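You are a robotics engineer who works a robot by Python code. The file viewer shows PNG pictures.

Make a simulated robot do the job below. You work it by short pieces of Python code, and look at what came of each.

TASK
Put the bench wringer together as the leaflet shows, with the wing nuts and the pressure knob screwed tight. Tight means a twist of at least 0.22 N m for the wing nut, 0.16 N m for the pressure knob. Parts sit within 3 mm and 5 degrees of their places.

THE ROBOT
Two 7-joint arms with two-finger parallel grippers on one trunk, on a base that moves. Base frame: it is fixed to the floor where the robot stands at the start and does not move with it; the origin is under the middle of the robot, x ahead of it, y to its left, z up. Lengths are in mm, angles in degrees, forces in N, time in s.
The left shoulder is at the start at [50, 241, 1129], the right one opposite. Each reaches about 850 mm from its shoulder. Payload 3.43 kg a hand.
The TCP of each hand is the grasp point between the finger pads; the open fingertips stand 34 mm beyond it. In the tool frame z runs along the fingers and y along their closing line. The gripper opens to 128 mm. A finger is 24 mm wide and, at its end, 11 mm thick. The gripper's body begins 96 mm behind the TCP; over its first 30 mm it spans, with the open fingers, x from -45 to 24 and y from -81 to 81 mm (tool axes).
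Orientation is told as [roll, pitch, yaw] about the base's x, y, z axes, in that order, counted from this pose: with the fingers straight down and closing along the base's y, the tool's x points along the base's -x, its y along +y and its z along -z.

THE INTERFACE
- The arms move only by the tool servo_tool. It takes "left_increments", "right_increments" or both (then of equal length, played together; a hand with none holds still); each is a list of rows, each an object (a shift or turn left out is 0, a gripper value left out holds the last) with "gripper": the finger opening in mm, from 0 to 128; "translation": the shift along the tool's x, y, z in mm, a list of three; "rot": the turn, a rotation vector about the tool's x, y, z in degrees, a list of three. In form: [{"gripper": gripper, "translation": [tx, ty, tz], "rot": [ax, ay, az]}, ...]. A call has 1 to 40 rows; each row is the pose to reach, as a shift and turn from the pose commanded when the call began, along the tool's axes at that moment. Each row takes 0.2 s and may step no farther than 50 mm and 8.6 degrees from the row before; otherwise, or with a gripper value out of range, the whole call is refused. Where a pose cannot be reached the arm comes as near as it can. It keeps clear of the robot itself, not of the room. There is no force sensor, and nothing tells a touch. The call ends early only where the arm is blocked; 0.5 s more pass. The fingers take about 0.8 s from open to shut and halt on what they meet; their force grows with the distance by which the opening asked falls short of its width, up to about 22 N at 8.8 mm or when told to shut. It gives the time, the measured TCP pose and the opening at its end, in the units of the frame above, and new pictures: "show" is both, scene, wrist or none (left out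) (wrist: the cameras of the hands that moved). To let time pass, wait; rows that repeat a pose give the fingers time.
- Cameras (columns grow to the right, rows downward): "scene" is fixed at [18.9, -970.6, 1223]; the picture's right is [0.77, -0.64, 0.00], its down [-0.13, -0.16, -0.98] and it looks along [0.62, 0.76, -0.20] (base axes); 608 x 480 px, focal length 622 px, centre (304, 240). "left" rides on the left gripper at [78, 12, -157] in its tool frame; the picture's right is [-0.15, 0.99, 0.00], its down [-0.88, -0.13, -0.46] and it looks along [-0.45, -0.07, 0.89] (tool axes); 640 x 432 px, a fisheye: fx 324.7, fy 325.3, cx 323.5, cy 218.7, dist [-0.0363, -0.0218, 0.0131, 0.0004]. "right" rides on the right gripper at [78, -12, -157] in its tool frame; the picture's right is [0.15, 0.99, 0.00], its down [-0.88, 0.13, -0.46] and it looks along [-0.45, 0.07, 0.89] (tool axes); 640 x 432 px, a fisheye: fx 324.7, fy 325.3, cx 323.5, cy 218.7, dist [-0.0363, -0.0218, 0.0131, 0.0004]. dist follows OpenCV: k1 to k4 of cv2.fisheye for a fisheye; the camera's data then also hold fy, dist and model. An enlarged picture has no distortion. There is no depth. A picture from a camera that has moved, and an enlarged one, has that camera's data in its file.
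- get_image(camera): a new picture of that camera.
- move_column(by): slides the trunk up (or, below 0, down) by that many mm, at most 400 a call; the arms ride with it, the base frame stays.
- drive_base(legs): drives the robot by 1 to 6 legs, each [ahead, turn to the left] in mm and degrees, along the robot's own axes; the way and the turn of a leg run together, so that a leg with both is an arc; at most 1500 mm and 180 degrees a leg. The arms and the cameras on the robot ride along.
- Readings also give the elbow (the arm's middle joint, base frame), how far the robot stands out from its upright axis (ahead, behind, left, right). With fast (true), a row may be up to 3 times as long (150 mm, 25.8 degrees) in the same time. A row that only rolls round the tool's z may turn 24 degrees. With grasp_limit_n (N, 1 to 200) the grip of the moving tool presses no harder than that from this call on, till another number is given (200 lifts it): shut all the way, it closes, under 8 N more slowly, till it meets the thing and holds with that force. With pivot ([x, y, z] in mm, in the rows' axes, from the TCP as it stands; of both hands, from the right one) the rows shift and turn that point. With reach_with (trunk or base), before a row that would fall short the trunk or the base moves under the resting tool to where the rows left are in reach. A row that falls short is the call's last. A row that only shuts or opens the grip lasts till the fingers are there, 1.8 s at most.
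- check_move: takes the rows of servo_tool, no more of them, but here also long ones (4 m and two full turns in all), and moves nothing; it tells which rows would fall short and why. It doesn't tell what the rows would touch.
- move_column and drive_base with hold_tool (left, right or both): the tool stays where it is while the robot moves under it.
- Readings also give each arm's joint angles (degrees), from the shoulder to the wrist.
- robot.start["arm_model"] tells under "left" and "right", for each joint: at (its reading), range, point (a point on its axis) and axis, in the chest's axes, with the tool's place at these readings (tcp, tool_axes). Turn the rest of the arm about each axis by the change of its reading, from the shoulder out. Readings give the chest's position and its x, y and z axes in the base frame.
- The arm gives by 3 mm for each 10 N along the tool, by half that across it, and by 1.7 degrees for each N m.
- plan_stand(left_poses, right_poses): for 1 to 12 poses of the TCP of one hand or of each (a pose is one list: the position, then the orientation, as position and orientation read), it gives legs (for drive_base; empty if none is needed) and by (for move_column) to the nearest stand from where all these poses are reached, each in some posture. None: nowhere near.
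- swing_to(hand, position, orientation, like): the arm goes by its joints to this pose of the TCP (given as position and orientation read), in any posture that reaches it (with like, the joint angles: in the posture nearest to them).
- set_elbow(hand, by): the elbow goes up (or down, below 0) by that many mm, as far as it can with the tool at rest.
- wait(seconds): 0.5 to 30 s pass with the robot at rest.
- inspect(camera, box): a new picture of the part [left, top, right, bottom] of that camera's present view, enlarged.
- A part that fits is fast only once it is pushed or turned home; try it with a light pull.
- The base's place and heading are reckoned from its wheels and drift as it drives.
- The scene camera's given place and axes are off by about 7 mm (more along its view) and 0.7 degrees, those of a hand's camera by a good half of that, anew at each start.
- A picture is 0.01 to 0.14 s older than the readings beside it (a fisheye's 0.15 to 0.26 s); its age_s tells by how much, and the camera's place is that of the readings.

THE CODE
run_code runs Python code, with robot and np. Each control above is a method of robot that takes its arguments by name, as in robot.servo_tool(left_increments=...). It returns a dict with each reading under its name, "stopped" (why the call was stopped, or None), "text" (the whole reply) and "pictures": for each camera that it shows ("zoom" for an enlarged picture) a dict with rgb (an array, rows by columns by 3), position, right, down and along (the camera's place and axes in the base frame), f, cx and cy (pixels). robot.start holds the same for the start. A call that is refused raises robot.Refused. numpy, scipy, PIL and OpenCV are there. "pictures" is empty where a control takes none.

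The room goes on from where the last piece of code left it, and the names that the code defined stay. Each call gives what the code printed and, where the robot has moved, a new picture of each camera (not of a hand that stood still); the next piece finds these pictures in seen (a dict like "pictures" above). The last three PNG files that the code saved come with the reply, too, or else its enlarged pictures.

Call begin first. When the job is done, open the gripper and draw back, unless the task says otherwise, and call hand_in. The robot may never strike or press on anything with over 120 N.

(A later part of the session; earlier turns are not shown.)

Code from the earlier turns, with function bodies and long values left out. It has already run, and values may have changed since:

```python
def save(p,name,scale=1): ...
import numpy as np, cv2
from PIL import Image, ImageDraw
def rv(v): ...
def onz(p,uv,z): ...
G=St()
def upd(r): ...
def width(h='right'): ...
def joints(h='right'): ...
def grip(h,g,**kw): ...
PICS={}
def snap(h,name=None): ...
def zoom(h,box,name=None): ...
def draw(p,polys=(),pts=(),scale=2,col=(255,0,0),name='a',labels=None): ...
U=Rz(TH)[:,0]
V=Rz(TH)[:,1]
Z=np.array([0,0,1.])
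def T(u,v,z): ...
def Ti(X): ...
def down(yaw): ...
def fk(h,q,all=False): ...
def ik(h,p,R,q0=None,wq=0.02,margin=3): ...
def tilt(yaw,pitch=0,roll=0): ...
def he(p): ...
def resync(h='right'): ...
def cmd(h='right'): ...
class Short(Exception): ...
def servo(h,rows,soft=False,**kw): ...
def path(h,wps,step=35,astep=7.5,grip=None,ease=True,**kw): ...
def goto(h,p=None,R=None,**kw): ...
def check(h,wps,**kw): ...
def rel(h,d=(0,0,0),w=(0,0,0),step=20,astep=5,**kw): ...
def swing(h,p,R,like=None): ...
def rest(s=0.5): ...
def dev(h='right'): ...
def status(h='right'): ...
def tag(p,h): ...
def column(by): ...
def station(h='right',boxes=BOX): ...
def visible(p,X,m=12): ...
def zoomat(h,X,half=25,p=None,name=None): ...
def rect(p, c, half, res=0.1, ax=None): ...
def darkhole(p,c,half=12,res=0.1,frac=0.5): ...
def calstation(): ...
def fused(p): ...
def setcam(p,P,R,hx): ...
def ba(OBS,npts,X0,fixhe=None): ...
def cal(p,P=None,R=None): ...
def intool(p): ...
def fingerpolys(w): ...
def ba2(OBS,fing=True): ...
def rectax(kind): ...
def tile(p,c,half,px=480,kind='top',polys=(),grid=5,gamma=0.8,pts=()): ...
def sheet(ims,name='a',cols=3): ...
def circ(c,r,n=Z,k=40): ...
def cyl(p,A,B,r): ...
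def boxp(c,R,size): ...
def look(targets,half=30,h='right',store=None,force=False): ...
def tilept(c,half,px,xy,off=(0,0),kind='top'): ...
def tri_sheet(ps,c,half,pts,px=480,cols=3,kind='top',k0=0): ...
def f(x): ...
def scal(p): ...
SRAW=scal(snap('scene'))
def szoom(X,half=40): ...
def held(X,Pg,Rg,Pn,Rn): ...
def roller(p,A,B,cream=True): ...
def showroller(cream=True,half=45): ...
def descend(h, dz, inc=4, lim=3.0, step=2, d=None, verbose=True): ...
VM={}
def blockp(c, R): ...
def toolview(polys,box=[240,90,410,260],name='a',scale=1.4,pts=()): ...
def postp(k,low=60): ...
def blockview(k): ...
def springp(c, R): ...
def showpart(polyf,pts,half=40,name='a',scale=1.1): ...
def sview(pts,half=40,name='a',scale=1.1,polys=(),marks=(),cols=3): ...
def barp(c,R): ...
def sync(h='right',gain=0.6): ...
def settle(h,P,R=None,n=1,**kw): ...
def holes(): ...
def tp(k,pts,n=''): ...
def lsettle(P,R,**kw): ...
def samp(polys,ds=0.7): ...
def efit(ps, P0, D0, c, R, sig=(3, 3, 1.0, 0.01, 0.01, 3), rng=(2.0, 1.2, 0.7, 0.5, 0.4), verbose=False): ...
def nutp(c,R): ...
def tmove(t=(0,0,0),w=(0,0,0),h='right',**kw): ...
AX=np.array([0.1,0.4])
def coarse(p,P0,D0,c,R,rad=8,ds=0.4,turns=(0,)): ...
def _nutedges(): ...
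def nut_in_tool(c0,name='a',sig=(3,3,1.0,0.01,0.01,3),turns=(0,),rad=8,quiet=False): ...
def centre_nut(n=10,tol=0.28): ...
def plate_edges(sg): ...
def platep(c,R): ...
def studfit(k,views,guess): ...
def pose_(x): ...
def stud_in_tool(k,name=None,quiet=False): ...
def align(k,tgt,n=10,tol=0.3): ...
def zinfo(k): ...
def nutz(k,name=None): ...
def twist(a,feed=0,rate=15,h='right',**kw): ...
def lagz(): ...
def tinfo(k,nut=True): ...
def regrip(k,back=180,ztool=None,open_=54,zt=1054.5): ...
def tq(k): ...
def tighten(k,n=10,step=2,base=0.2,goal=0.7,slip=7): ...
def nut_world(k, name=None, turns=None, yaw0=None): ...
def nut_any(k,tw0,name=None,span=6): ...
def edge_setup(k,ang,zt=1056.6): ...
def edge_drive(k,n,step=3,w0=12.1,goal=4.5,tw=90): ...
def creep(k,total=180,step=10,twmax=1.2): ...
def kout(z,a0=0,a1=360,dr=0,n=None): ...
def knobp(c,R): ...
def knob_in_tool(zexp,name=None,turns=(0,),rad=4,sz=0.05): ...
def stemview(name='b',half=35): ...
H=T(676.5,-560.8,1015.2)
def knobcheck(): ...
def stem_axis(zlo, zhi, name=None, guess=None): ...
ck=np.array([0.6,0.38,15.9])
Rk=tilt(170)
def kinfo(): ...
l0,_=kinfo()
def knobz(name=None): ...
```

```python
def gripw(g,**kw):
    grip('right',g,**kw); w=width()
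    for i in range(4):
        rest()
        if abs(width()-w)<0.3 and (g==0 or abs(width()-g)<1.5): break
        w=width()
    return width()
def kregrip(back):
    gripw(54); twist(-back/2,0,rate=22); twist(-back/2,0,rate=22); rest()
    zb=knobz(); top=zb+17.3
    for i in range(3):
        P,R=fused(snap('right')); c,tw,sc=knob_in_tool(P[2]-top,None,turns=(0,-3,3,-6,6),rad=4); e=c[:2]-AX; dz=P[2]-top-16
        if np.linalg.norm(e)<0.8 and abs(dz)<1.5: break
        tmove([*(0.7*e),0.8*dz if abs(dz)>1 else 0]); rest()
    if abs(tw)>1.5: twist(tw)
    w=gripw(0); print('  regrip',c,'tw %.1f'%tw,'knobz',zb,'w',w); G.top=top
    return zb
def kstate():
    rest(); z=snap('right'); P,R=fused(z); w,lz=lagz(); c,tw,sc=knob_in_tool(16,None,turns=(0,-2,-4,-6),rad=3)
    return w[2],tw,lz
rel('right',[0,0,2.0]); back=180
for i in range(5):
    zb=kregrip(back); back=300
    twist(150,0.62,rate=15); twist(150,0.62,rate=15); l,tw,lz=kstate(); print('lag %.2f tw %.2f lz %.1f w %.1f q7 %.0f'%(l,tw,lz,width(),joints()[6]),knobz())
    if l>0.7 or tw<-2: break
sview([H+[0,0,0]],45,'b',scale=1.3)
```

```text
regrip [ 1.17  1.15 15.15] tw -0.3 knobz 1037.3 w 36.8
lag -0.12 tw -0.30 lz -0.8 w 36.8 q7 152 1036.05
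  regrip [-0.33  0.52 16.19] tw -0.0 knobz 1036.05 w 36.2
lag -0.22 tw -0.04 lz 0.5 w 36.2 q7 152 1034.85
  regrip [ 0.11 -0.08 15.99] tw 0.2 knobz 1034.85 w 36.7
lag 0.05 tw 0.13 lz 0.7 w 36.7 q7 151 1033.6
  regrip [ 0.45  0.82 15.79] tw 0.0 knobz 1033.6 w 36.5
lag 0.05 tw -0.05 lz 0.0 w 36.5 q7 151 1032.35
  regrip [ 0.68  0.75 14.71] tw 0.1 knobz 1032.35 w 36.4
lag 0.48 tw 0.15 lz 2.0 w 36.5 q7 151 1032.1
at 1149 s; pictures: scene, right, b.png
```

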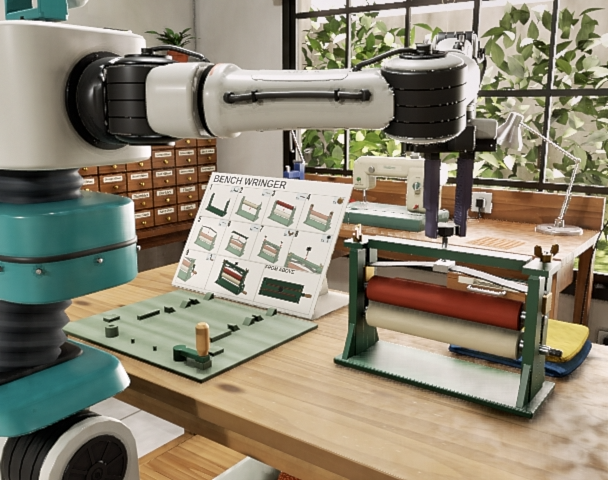

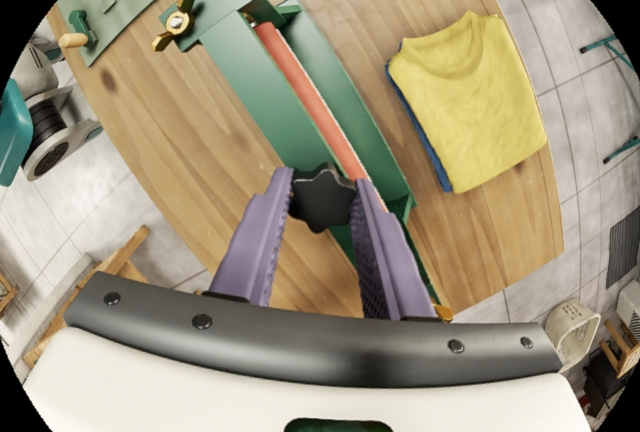

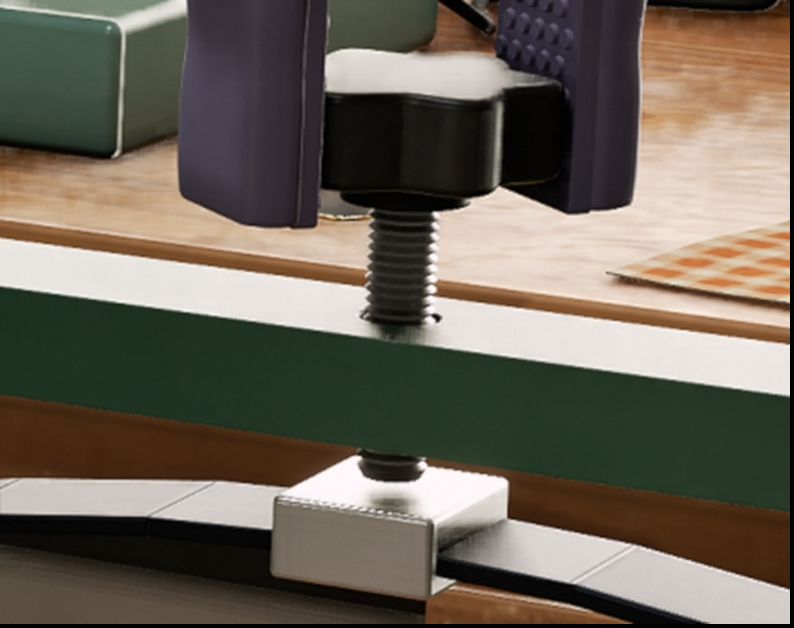

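```python
L=[]
for i in range(5):
    twist(2.0); la=dev()[1][2]; l,tw,lz=kstate(); L.append(l); print('lag %.2f/%.2f tw %.2f w %.1f'%(la,l,tw,width()),knobz())
save(szoom(H+[0,0,-22],16),'a',1.4)
gripw(54); twist(-25,0,rate=10); twist(10,0,rate=5); B=[]
for i in range(6):
    twist(2.0); rest(); B.append(lagz()[0][2])
print(np.round(B,2),'torque %.2f'%((np.mean(L)-np.mean(B))/1.7)); status(); print(knobz())
```

```text
lag 1.30/1.23 tw -1.05 w 36.6 1032.1
lag 1.60/1.74 tw -2.56 w 37.0 1032.1
lag 1.90/1.79 tw -3.86 w 37.2 1032.1
lag 1.50/1.43 tw -2.56 w 37.9 1032.1
lag 1.70/1.49 tw -3.47 w 38.1 1032.1
[0.2  0.25 0.21 0.19 0.26 0.22] torque 0.77
right cmd [ 675.7 -561.5 1064.1] [   0.    0. -137.] dev [0.4 0.5 0.3] [0.   0.14 0.2 ] w 54.5 q [90.0, 73.1, -77.8, 93.1, 90.7, -102.4, 158.2] elb [ 399. -650. 1237.] cz 1232.8 t 1162.2
1032.1
at 1162 s; pictures: scene, right, a.png
```

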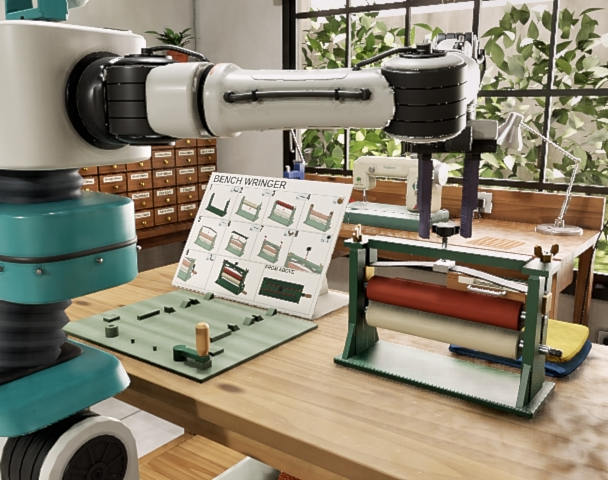

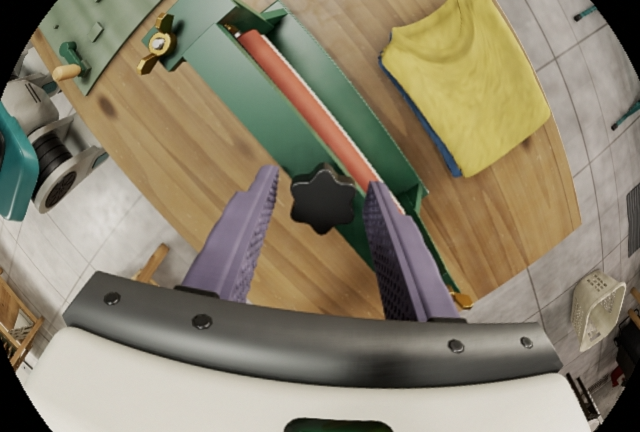

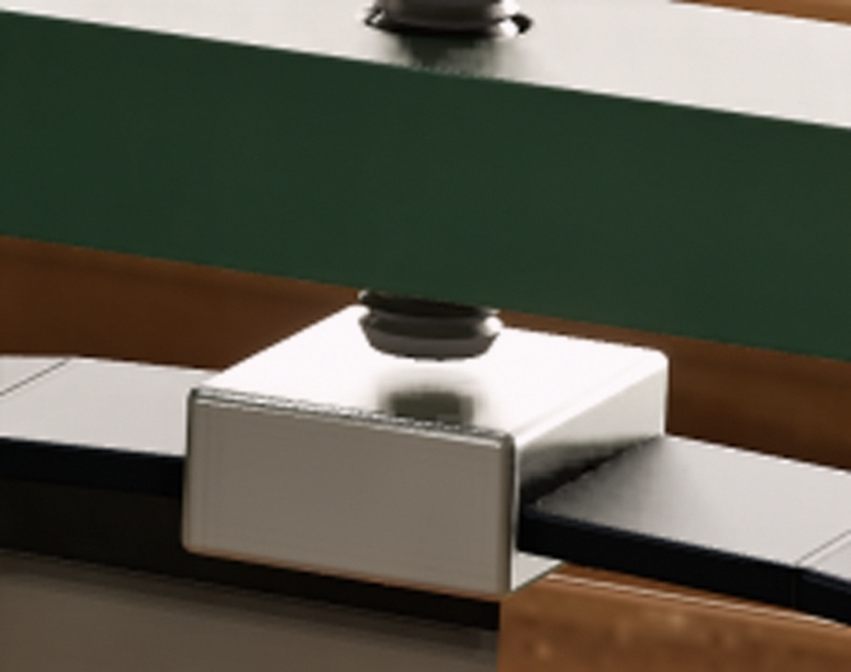

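```python
import os
status()
rel('right',Z*50,step=15)
status()
print(robot.start['arm_model']['right']['range'])
ims=[]
for k,p in enumerate(VM['cr']):
    print(k,Ti(p['position']).round(0),p['rgb'].shape)
    ims.append(tile(p,T(474,-205,831),50,px=480,grid=5))
sheet(ims,'a',3)
```

```text
right cmd [ 675.7 -561.5 1064.1] [   0.    0. -137.] dev [0.4 0.5 0.3] [0.   0.14 0.2 ] w 54.5 q [90.0, 73.1, -77.8, 93.1, 90.7, -102.4, 158.2] elb [ 399. -650. 1237.] cz 1232.8 t 1162.2
right cmd [ 675.7 -561.5 1114.1] [   0.    0. -137.] dev [0.8 0.9 0.8] [0.07 0.07 0.2 ] w 54.5 q [94.7, 71.0, -74.3, 90.5, 91.9, -110.1, 158.3] elb [ 406. -643. 1246.] cz 1232.8 t 1163.6
[[-66.0, 170.0], [-23.0, 147.0], [-147.0, 147.0], [2.0, 144.0], [-164.0, 164.0], [-115.0, 115.0], [-172.0, 172.0]]
0 [ 471. -142. 1077.] (640, 640, 3)
1 [ 454.  -94. 1079.] (640, 640, 3)
2 [ 491. -156. 1083.] (640, 640, 3)
3 [ 500. -225. 1088.] (640, 640, 3)
4 [ 423. -202. 1092.] (640, 640, 3)
at 1164 s; pictures: scene, right, a.png
```

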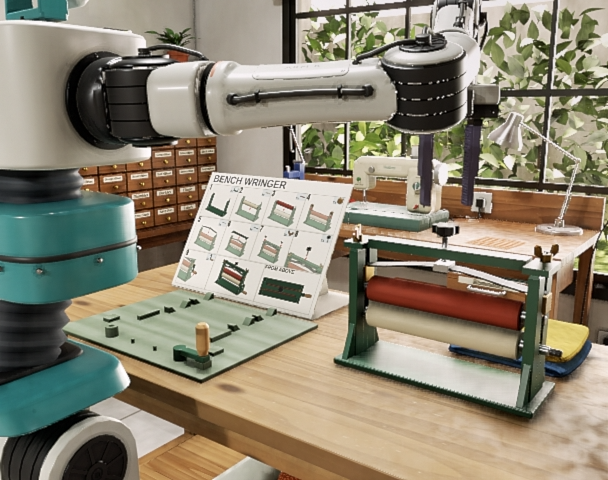

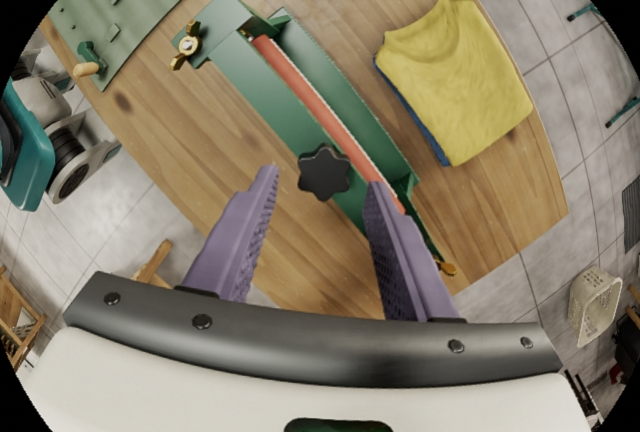

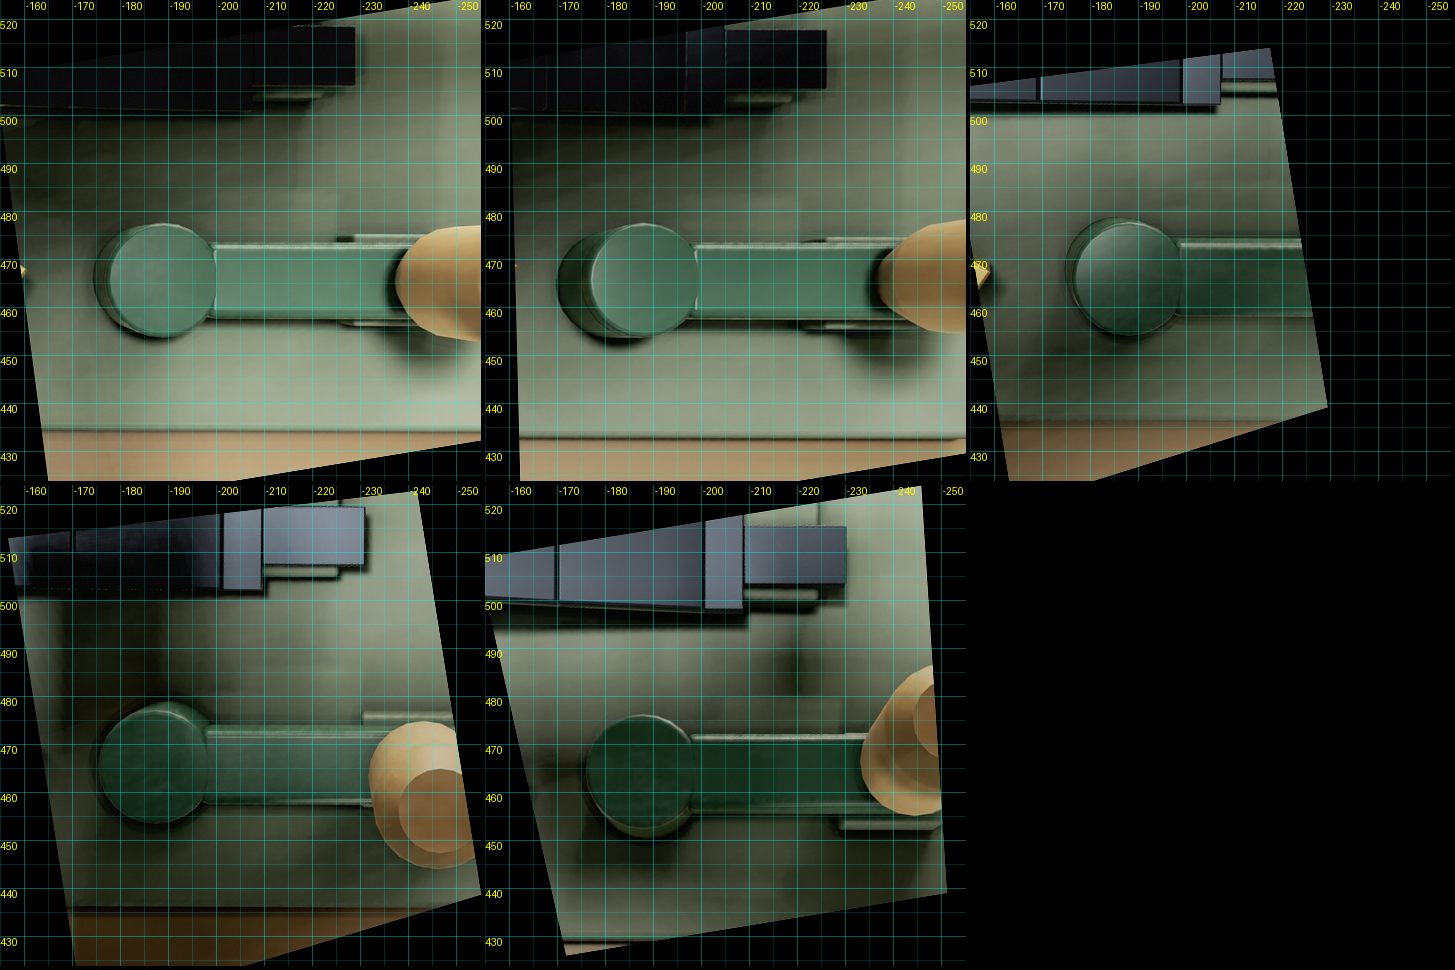

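```python
a=zoom('scene',[170,240,260,310]); b=zoom('scene',[520,320,580,380]); c=zoom('scene',[160,310,230,380])
sheet([a['rgb'],b['rgb'],c['rgb']],'a',3)
print([k for k in PICS.keys()])
print(os.listdir('pics')[:10],len(os.listdir('pics')))
```

```text
[]
['1779_zoom.png', '1115_zoom.png', '2163_right.json', '011_zoom.png', '2458_right.png', '1630_right.json', '147_right.json', '1147_zoom.png', '001_scene.png', '221_right.png'] 2710
at 1164 s; pictures: a.png
```

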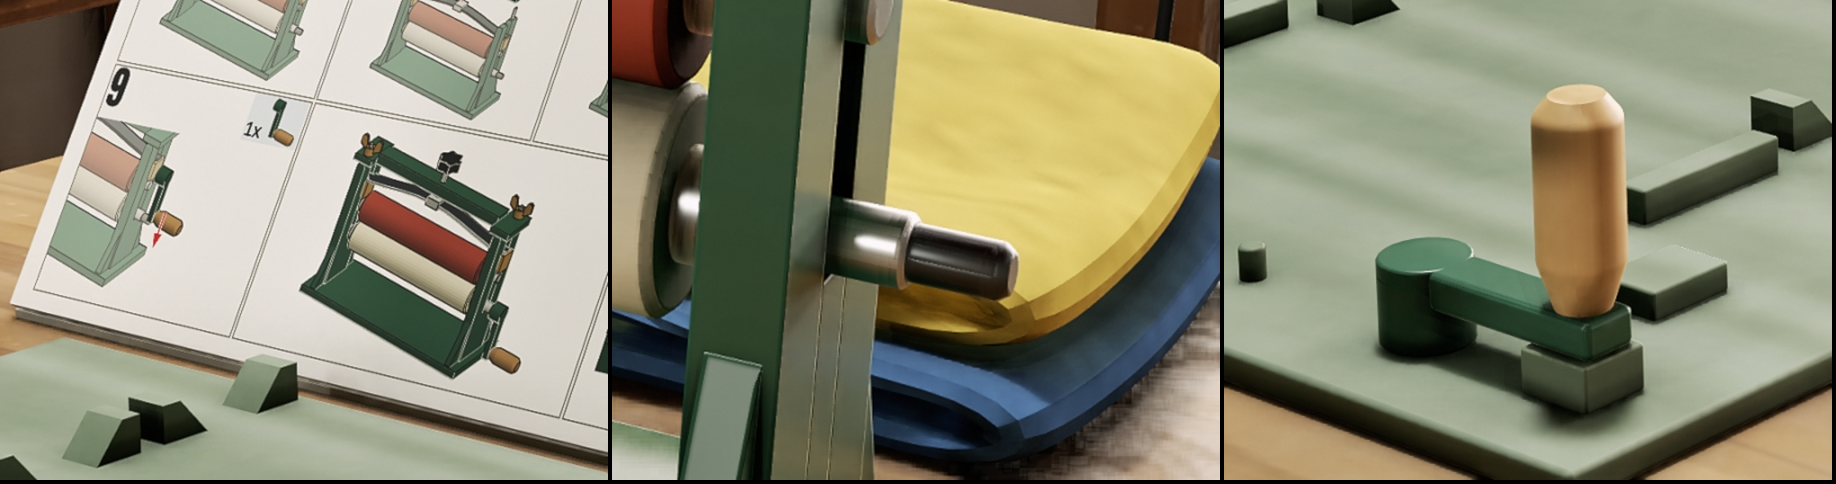

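```python
print({k:v for k,v in G.r.items() if 'stand' in k or 'base' in k or 'out' in k})
goto('right',T(620,-600,1130),down(-60),step=30,astep=7)
goto('right',T(540,-700,1130),down(20),step=30,astep=7)
status()
for P,R in [(T(560,-790,1000),tilt(60)),(T(580,-790,980),down(50)),(T(600,-790,1000),down(60)),(T(560,-760,1000),down(45))]:
    q,e=ik('right',P,R); print(Ti(P),q.round(0),round(e,1))
p,R,pts=fk('right',joints(),True); print([Ti(x).round(0) for x in pts],Ti(p))
```

```text
{'stands out': [512.0, 280.0, 603.0, 587.0], "left joints allow a turn about the tool's z of": [100.0, -240.0], 'left hand out of reach, approached as far as the arm can': 'row 3 (row 3: joint 3, 6 at its end (1 is at the shoulder); short by 4.0 mm and 7.0 degrees)', "right joints allow a turn about the tool's z of": [10.0, -330.0], 'right hand out of reach, approached as far as the arm can': "row 1 (row 1: the arm would meet the robot's body; short by 18.0 mm and 0.0 degrees)"}
right cmd [ 540. -700. 1130.] [ 0.  0. 20.] dev [ 1.8 -2.   0.1] [ 0.26 -0.12  0.2 ] w 54.5 q [89.3, 96.9, -64.7, 92.9, 91.9, -114.6, -22.3] elb [ 271. -672. 1242.] cz 1232.8 t 1169.9
[ 560. -790. 1000.] [ 79.  95. -80.  75.  91. -90. -79.] 0.0
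[ 580. -790.  980.] [ 76.  91. -79.  71.  92. -87. -69.] 0.0
[ 600. -790. 1000.] [ 77.  87. -75.  66.  89. -91. -80.] 0.0
[ 560. -760. 1000.] [ 79.  97. -80.  83.  91. -89. -58.] 0.0
[array([ 282., -298., 1233.]), array([ 283., -362., 1233.]), array([ 274., -455., 1233.]), array([ 272., -672., 1242.]), array([ 358., -696., 1282.]), array([ 543., -703., 1367.]), array([ 543., -703., 1312.])] [ 543.13 -701.47 1130.75]
at 1170 s; pictures: scene, right
```

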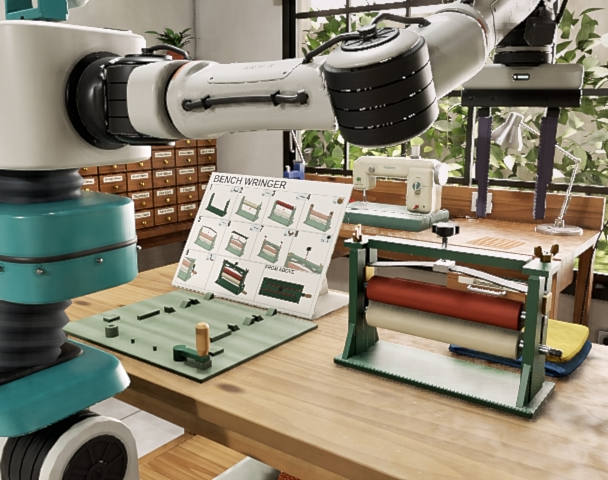

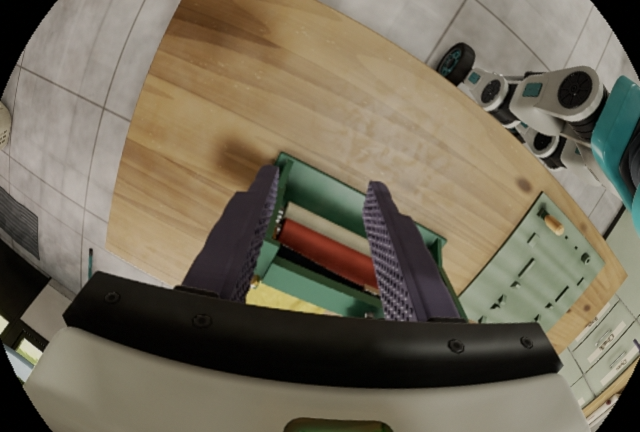

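```python
p=cal(snap('right'))
for uv in [(107,245),(182,0),(457,62),(625,275)]: print(uv,Ti(onz(p,uv,803)).round(0),Ti(onz(p,uv,80)).round(0))
wp=[(T(560,-810,1130),down(55)),(T(620,-810,1060),down(85)),(T(635,-810,960),down(90))]
print(check('right',wp))
```

```text
(107, 245) [ 967. -984.  803.] [ 1713. -1355.    80.]
(182, 0) [ 468. -985.  803.] [  458. -1359.    80.]
(457, 62) [ 356. -568.  803.] [ 178. -310.   80.]
(625, 275) [401. 315. 803.] [ 290. 1908.   80.]
every row is in reach
at 1170 s; pictures: scene
```

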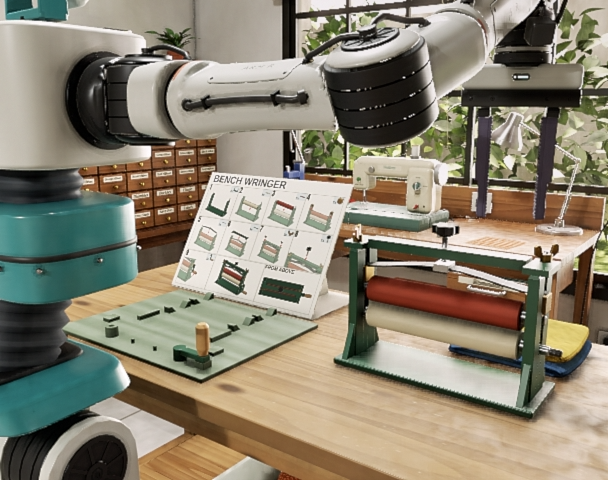

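```python
path('right',wp[:2],step=30,astep=7); goto('right',*wp[2],step=20,grip=100)
status()
SP=T(678.3,-736,885)
VS={}
o=look({'sp':SP},half=22,store=VS,force=True)
draw(o['sp'],cyl(o['sp'],T(678.3,-727,885),T(678.3,-744.5,885),5.5),scale=1.3,name='b')
Image.fromarray((255*(o['sp']['rgb']/255.)**0.6).astype(np.uint8)).resize((900,900),Image.BICUBIC).save('a.png')
```

```text
right cmd [ 635. -810.  960.] [ 0.  0. 90.] dev [ 2.7  2.4 -1.5] [-0.   0.2  0.2] w 99.8 q [74.4, 75.9, -75.4, 48.0, 87.6, -87.2, -117.1] elb [ 379. -653. 1211.] cz 1232.8 t 1174.7
at 1175 s; pictures: scene, right, b.png, a.png
```

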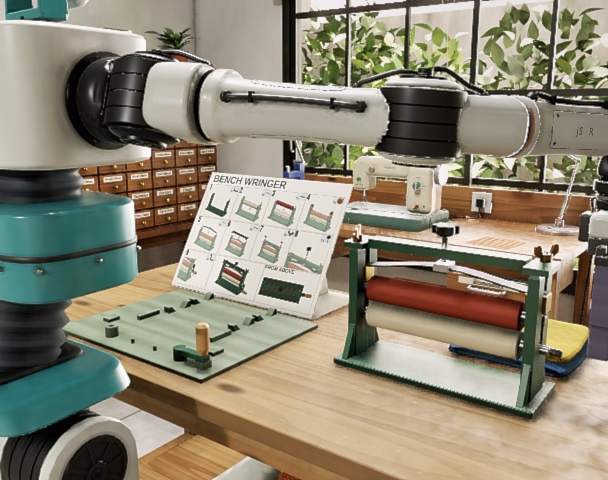

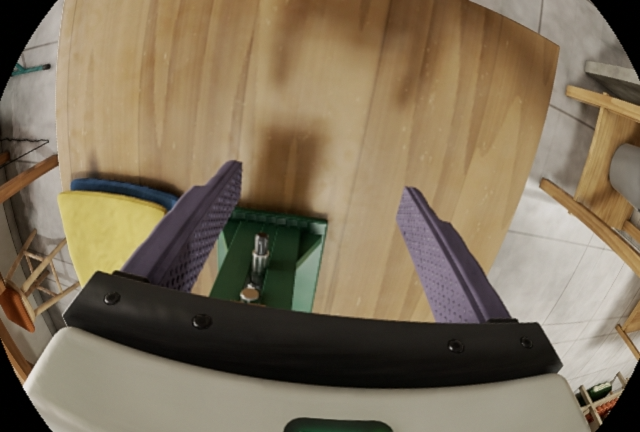

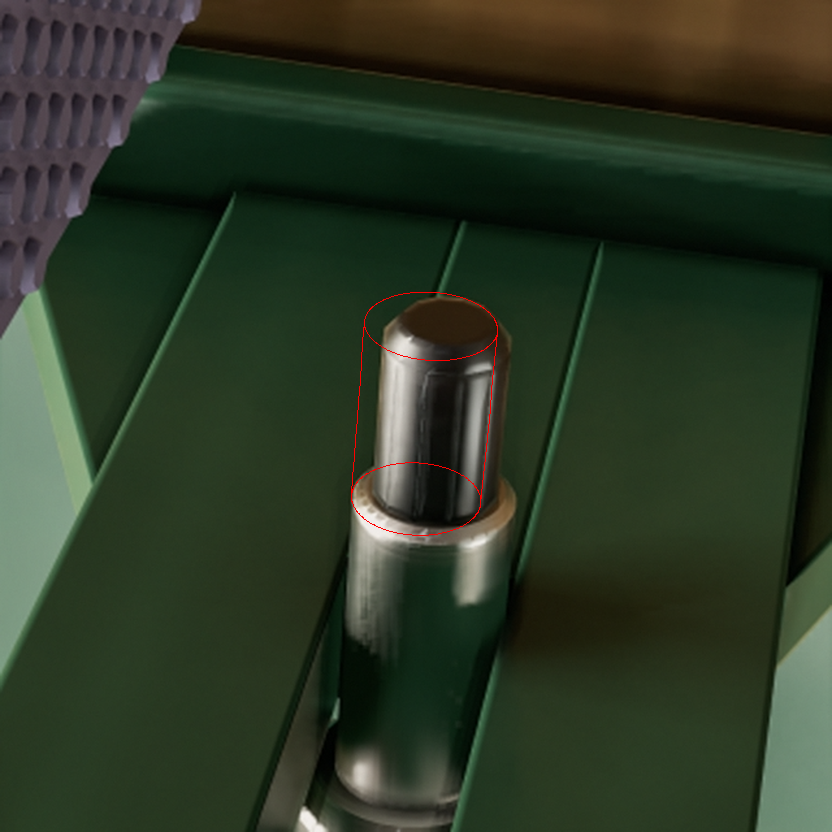

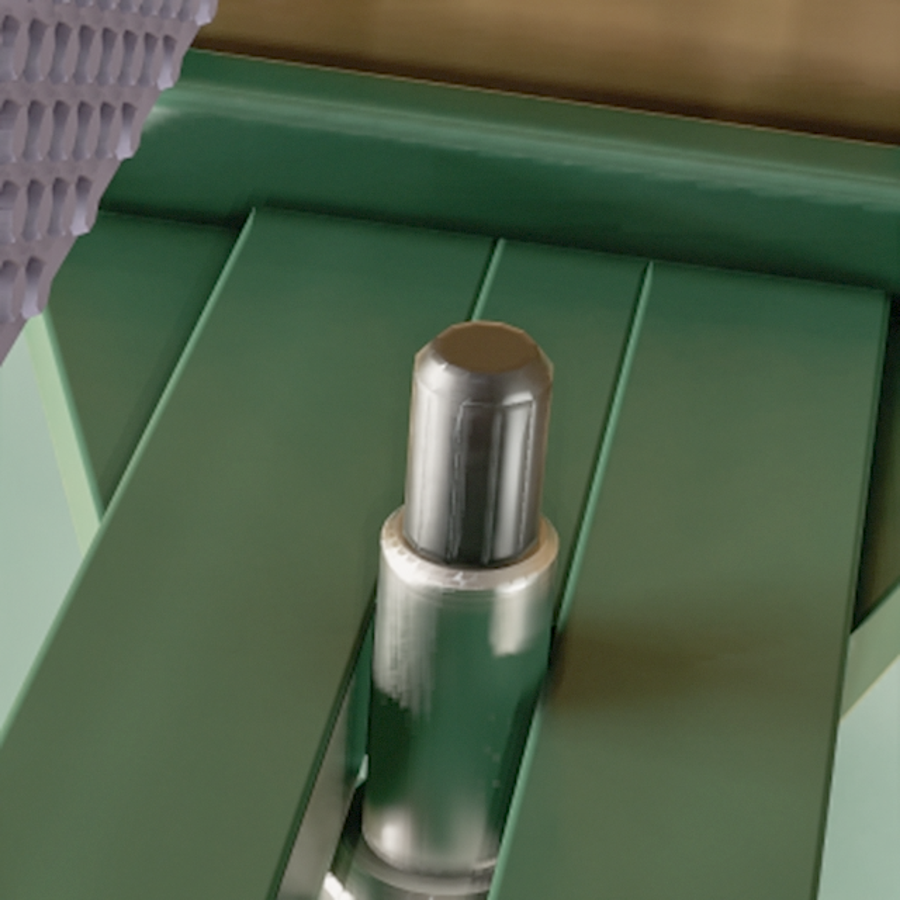

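```python
p=G.lastraw
for uv in [(541,183),(567,90),(585,65),(615,330),(610,175)]: print(uv,Ti(onz(p,uv,0)).round(0),Ti(onz(p,uv,450)).round(0))
print('table corner',Ti(onz(p,(559,45),803)).round(0),Ti(onz(p,(490,320),803)).round(0))
goto('right',T(600,-810,1080),down(80),step=25)
wp=[(T(500,-800,1130),tilt(20,0,0)),(T(470,-760,1130),tilt(-30,0,0))]
print(check('right',wp))
path('right',wp,step=30)
p1=cal(snap('right')); status()
sheet([tile(p1,T(0,-700,0),900,px=900,grid=100)],'a')
```

```text
(541, 183) [-369. -645.    0.] [  44. -742.  450.]
(567, 90) [ -372. -1090.     0.] [   42. -1006.   450.]
(585, 65) [ -463. -1253.     0.] [  -12. -1103.   450.]
(615, 330) [-2227.   377.     0.] [-1061.  -134.   450.]
(610, 175) [-893. -812.    0.] [-268. -841.  450.]
table corner [ 394. -989.  803.] [ 343. -594.  803.]
every row is in reach
right cmd [ 470. -760. 1130.] [  0.   0. -30.] dev [ 1.7 -0.4  1.6] [-0.1  -0.17  0.  ] w 99.8 q [67.0, 111.4, -52.0, 89.0, 98.3, -106.3, 13.0] elb [ 202. -656. 1280.] cz 1229.8 t 1180.8
at 1181 s; pictures: scene, right, a.png
```

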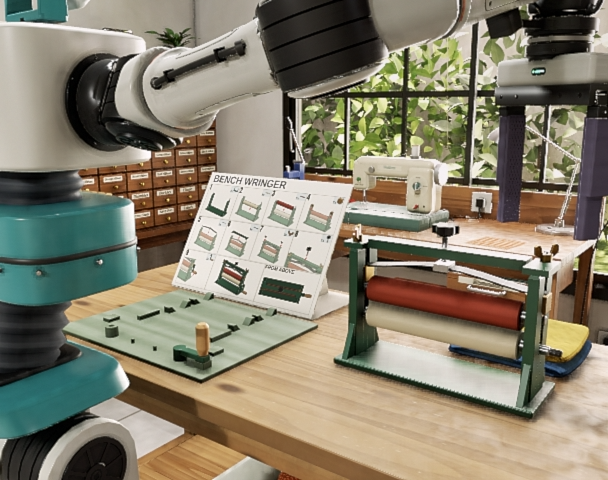

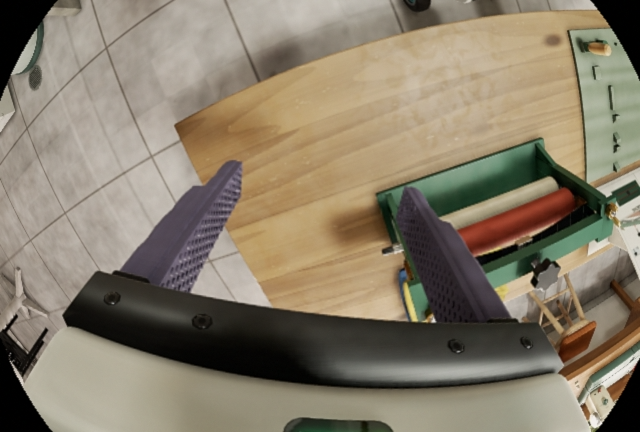

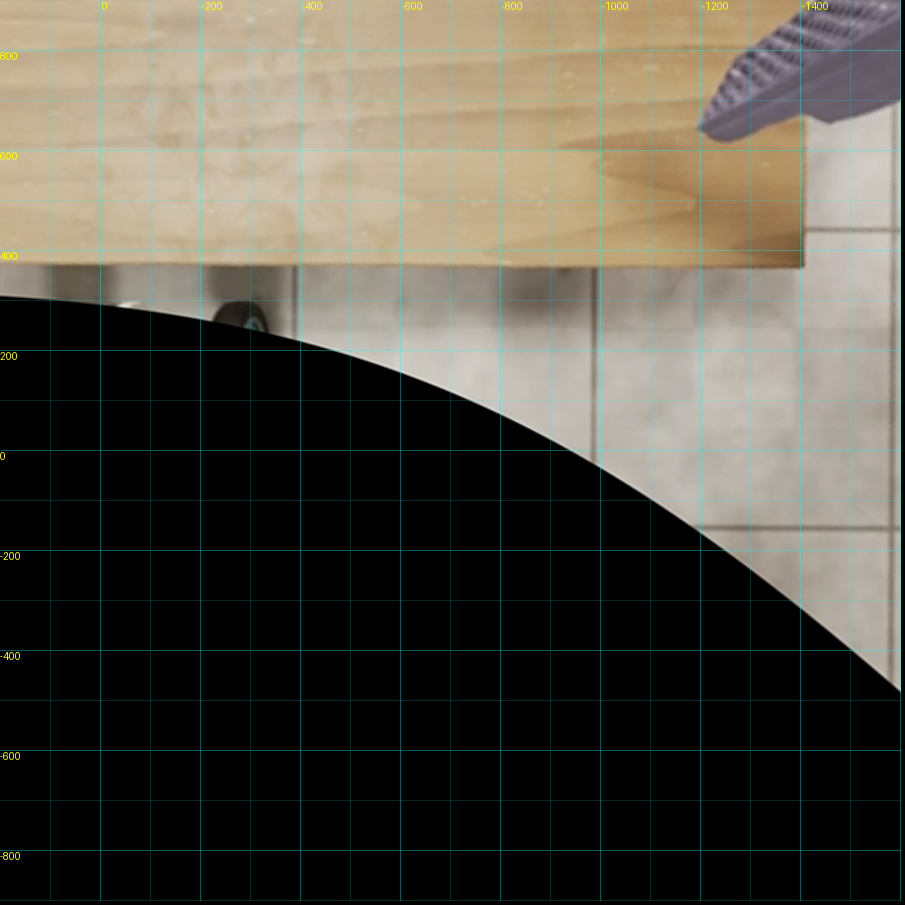

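```python
HUB=T(465.5,-187.5,820)
RX90=rv(U*90)
def q_at(h,P,R,shift,q0):
    return ik(h,P-shift,R,q0)
for t in (0,15,25):
    Rg=tilt(-90,-t); Pg=HUB+Z*10-Rg[:,2]*20
    best=[]
    for q0 in ([60,60,-60,110,90,-90,120],[30,40,-30,110,60,-60,120],[80,30,-90,120,90,-80,150],joints()):
        q,e=ik('right',Pg,Rg,q0); best.append((round(e,1),q.round(0)))
    print('tilt',t,Ti(Rg[:,2]).round(2),Ti(Rg[:,0]).round(2)); [print('  ',b) for b in best]
    Rf=RX90@Rg
    for dv in (-250,-350,-450):
        for dz in (0,-120):
            Pf=T(678,-785,885)
            q,e=q_at('right',Pf,Rf,V*dv+Z*dz,[50,60,-50,60,0,0,0]); pts=fk('right',q,True)[2]
            print('   final',dv,dz,round(e,1),q.round(0),'elbow',Ti(pts[3]+V*dv+Z*dz).round(0))
```

```text
tilt 0 [ 0.  0. -1.] [0. 1. 0.]
   (np.float64(15.4), array([  24.,   25.,  -64.,  131.,   36., -112.,  169.]))
   (np.float64(15.4), array([  24.,   25.,  -64.,  131.,   36., -112.,  169.]))
   (np.float64(15.4), array([  24.,   25.,  -64.,  131.,   36., -112.,  169.]))
   (np.float64(15.4), array([  24.,   25.,  -64.,  131.,   36., -112.,  169.]))
   final -250 0 49.7 [  48.   50.  -88.   21.   -0.  112. -131.] elbow [ 446. -832. 1087.]
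   final -250 -120 17.3 [  59.   61.  -88.   35.   -0.  112. -119.] elbow [ 433. -868. 1024.]
   final -350 0 0.7 [  46.   40.  -74.   17.  -12.  112. -129.] elbow [ 469. -890. 1059.]
   final -350 -120 0.0 [  35.   60.  -45.   59.  -21.   97. -107.] elbow [ 398. -968.  980.]
   final -450 0 0.0 [  32.   45.  -53.   52.  -25.   88. -119.] elbow [  420. -1014.  1040.]
   final -450 -120 0.0 [  31.   58.  -45.   77.  -22.   78. -104.] elbow [  391. -1063.   966.]
tilt 15 [-0.   -0.26 -0.97] [ 0.    0.97 -0.26]
   (np.float64(64.6), array([  33.,   23.,  -73.,  120.,   40., -112.,  169.]))
   (np.float64(64.6), array([  33.,   23.,  -73.,  120.,   40., -112.,  169.]))
   (np.float64(64.6), array([  33.,   23.,  -73.,  120.,   40., -112.,  169.]))
   (np.float64(64.6), array([  33.,   23.,  -73.,  120.,   40., -112.,  169.]))
   final -250 0 17.1 [  55.   47. -101.   12.   -3.  112. -133.] elbow [ 471. -819. 1098.]
   final -250 -120 0.0 [  52.   62.  -57.   39.  -32.  110. -111.] elbow [ 422. -873. 1020.]
   final -350 0 0.0 [  39.   54.  -59.   48.  -31.   92. -118.] elbow [ 420. -949. 1086.]
   final -350 -120 0.0 [  41.   67.  -51.   69.  -28.   88. -103.] elbow [ 387. -988. 1017.]
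   final -450 0 0.0 [  35.   54.  -58.   68.  -32.   74. -111.] elbow [  409. -1049.  1076.]
   final -450 -120 0.0 [ 40.  65. -52.  86. -31.  71. -96.] elbow [  392. -1082.  1006.]
tilt 25 [-0.   -0.42 -0.91] [ 0.    0.91 -0.42]
   (np.float64(93.3), array([  43.,   17.,  -82.,  109.,   47., -112.,  169.]))
   (np.float64(93.3), array([  43.,   17.,  -82.,  109.,   47., -112.,  169.]))
   (np.float64(93.3), array([  43.,   17.,  -82.,  109.,   47., -112.,  169.]))
   (np.float64(93.3), array([  43.,   17.,  -82.,  109.,   47., -112.,  169.]))
   final -250 0 0.1 [  53.   51.  -70.   22.  -36.  105. -127.] elbow [ 457. -837. 1109.]
   final -250 -120 0.0 [  54.   67.  -58.   51.  -37.  102. -107.] elbow [ 404. -887. 1039.]
   final -350 0 0.0 [  41.   60.  -61.   60.  -36.   82. -113.] elbow [ 406. -969. 1110.]
   final -350 -120 0.0 [ 47.  71. -55.  76. -35.  83. -97.] elbow [ 382. -996. 1038.]
   final -450 0 0.0 [  40.   59.  -62.   77.  -39.   66. -104.] elbow [  408. -1063.  1101.]
   final -450 -120 0.0 [ 47.  68. -57.  91. -39.  68. -88.] elbow [  394. -1088.  1027.]
at 1181 s; pictures: none, as the robot has not moved
```

```python
for t in (0,15,20):
    Rg=tilt(-90,-t); Pg=HUB+Z*10-Rg[:,2]*20
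    for du in (-150,-200,-250):
        for dz in (0,-80):
            q,e=q_at('right',Pg,Rg,U*du+Z*dz,[50,50,-70,90,70,-90,140]); pts=fk('right',q,True)[2]
            q2,e2=q_at('right',Pg+Z*100,Rg,U*du+Z*dz,q)
            print(t,du,dz,round(e,1),q.round(0),'elbow',Ti(pts[3]+U*du+Z*dz).round(0),'| +100',round(e2,1),q2.round(0))
status('left')
pl=snap('left')
sheet([tile(pl,T(-100,-300,0),900,px=900,grid=100),tile(G.lastraw,T(-100,-500,0),900,px=900,grid=100)],'a')
Image.fromarray(pl['rgb']).save('b.png')
```

```text
0 -150 0 0.0 [ 53.  25. -74. 105.  58. -97. 164.] elbow [ 369. -471. 1062.] | +100 0.0 [  61.   24.  -66.  111.   68. -109.  169.]
0 -150 -80 0.0 [  62.   25.  -70.  110.   68. -104.  169.] elbow [ 391. -471. 1019.] | +100 15.4 [  72.   24.  -64.  109.   81. -112.  169.]
0 -200 0 0.0 [ 57.  23. -74.  94.  60. -94. 157.] elbow [ 333. -457. 1075.] | +100 0.0 [  65.   23.  -67.  100.   69. -105.  161.]
0 -200 -80 0.0 [  64.   23.  -70.   99.   68. -102.  161.] elbow [ 351. -460. 1030.] | +100 0.0 [  74.   22.  -64.  100.   78. -112.  164.]
0 -250 0 0.0 [ 61.  19. -73.  81.  62. -92. 149.] elbow [ 297. -437. 1087.] | +100 0.0 [  69.   20.  -68.   87.   69. -102.  153.]
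0 -250 -80 0.0 [  67.   20.  -70.   87.   68. -100.  152.] elbow [ 311. -442. 1042.] | +100 0.0 [  77.   19.  -65.   87.   75. -110.  155.]
15 -150 0 0.0 [  57.   14.  -80.   96.   56. -108.  169.] elbow [ 392. -413. 1068.] | +100 21.3 [  72.   16.  -79.   99.   72. -112.  169.]
15 -150 -80 16.8 [  68.   16.  -79.   99.   68. -112.  169.] elbow [ 416. -419. 1039.] | +100 30.6 [  87.   16.  -82.   98.   88. -112.  169.]
15 -200 0 0.0 [  61.   12.  -80.   85.   57. -105.  161.] elbow [ 353. -400. 1084.] | +100 0.0 [  73.   13.  -78.   91.   70. -112.  165.]
15 -200 -80 0.0 [  69.   13.  -77.   90.   65. -112.  164.] elbow [ 371. -405. 1045.] | +100 0.0 [  88.   14.  -82.   92.   85. -112.  168.]
15 -250 0 0.0 [  64.    8.  -80.   71.   57. -101.  152.] elbow [ 313. -379. 1099.] | +100 0.0 [  72.   10.  -74.   78.   64. -112.  154.]
15 -250 -80 0.0 [  71.   10.  -76.   77.   63. -109.  155.] elbow [ 326. -387. 1055.] | +100 0.0 [  87.   11.  -81.   79.   80. -112.  158.]
20 -150 0 0.0 [  58.   11.  -82.   92.   55. -112.  169.] elbow [ 396. -392. 1069.] | +100 27.0 [  76.   12.  -85.   95.   75. -112.  169.]
20 -150 -80 23.3 [  72.   12.  -84.   94.   71. -112.  169.] elbow [ 426. -400. 1057.] | +100 0.0 [ 125.    2. -124.  100.  121.  -78.  169.]
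20 -200 0 0.0 [  62.    8.  -82.   81.   56. -108.  161.] elbow [ 356. -380. 1086.] | +100 0.0 [  77.   10.  -85.   88.   73. -112.  167.]
20 -200 -80 0.0 [  73.   10.  -83.   87.   68. -112.  166.] elbow [ 379. -388. 1063.] | +100 0.0 [  91.   11.  -88.   89.   87. -112.  169.]
20 -250 0 0.0 [  65.    4.  -82.   67.   56. -103.  152.] elbow [ 315. -358. 1102.] | +100 0.0 [  76.    7.  -80.   75.   66. -112.  156.]
20 -250 -80 0.0 [  72.    6.  -78.   74.   62. -112.  154.] elbow [ 328. -367. 1058.] | +100 0.0 [  90.    7.  -87.   76.   82. -112.  158.]
left cmd [ 480.  330. 1020.] [ 0.  0. 90.] dev [-1.4 -0.6  2.7] [ 0.3 -0.2  0.2] w 56.2 q [90.3, 106.5, -84.1, 129.8, -86.4, 94.7, -67.8] elb [ 192.  421. 1232.] cz 1229.8 t 1180.8
at 1181 s; pictures: a.png, b.png
```

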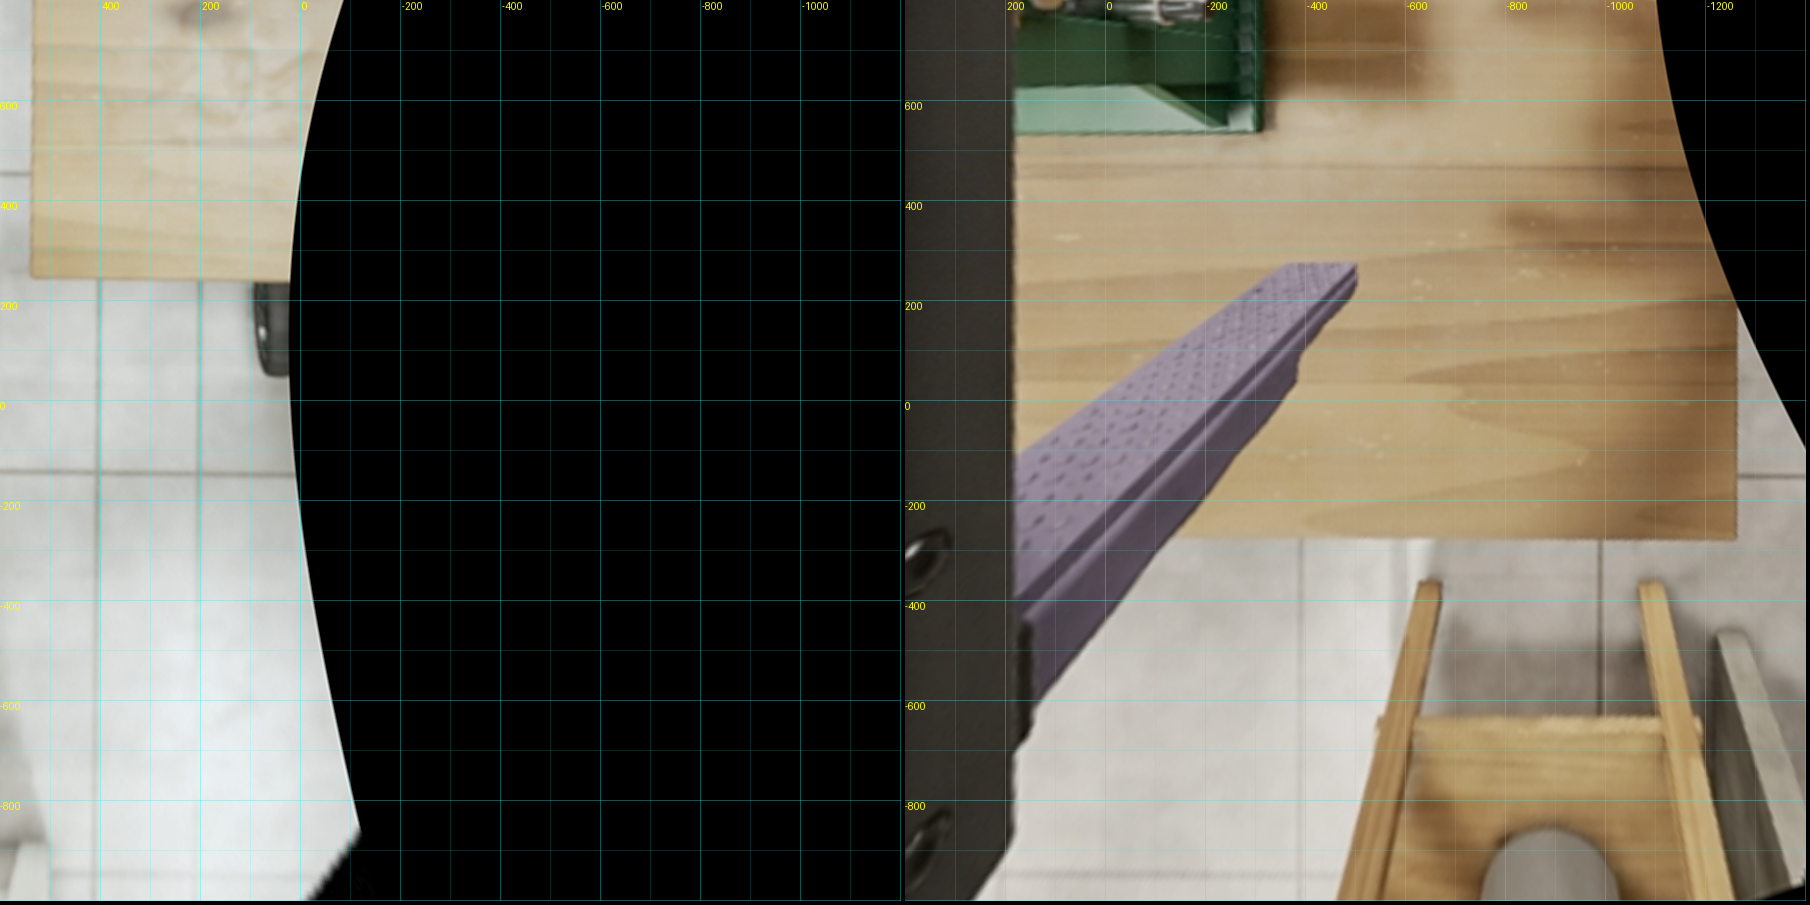

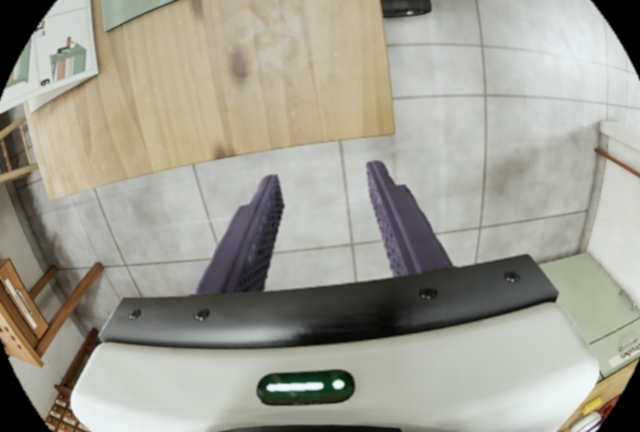

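```python
print([k for k in G.r.keys()])
goto('right',T(540,-520,1130),down(-50),step=30)
status()
REF={k:szoom(X,40) for k,X in dict(sp=T(678,-725,885),bl=T(620,-400,813),br=T(620,-725,813),nl=T(655.5,-416.5,1025),nr=T(698,-706.5,1025),kn=T(676,-561,1020)).items()}
def drive(legs):
    r=upd(robot.drive_base(legs=legs)); G.last=r
    for h in ('left','right'): resync(h)
    print({k:v for k,v in r.items() if 'base' in k or k=='stopped' or 'stand' in k}); return r
r=drive([[-250,0]])
print(r['pictures']['scene']['position'],r['pictures']['scene']['along'],SRAW['position'],SRAW['along'])
status(); status('left')
```

```text
['stopped', 'text', 'clock', 'left_position', 'left_orientation', 'left_gripper_width', 'left_joint angles', 'left_elbow', 'right_position', 'right_orientation', 'right_gripper_width', 'right_joint angles', 'right_elbow', 'trunk travel left (down, up)', 'robot x, y, heading', 'stands out', 'chest position', 'chest axes', 'pictures', 'arm_model', "left joints allow a turn about the tool's z of", 'left hand out of reach, approached as far as the arm can', "right joints allow a turn about the tool's z of", 'right hand out of reach, approached as far as the arm can']
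right cmd [ 540. -520. 1130.] [  0.   0. -50.] dev [ 0.7 -1.1  1.7] [ 0.28 -0.02 -0.  ] w 99.8 q [19.2, 108.1, -2.1, 121.1, 114.2, -95.7, 80.3] elb [ 278. -655. 1328.] cz 1232.2 t 1183.4
{'stopped': None, 'stands out': [373.0, 280.0, 603.0, 606.0]}
[  18.9 -970.6 1223. ] [ 0.62  0.76 -0.2 ] [  10.1  -968.52 1209.77] [ 0.64  0.75 -0.19]
right cmd [ 295.8 -528.  1131.4] [ -0.    0.2 -50. ] dev [0. 0. 0.] [0. 0. 0.] w 99.8 q [18.3, 108.3, -1.4, 121.0, 114.1, -95.6, 80.3] elb [  32. -660. 1333.] cz 1233.6 t 1185.5
left cmd [ 233.4  323.6 1022.3] [-0.2 -0.3 90.1] dev [0. 0. 0.] [0. 0. 0.] w 56.2 q [90.2, 106.6, -84.4, 129.8, -86.6, 94.3, -67.8] elb [ -51.  416. 1234.] cz 1233.6 t 1185.5
at 1185 s; pictures: scene, right, left, 2497_zoom.png, 2498_zoom.png, 2499_zoom.png
```

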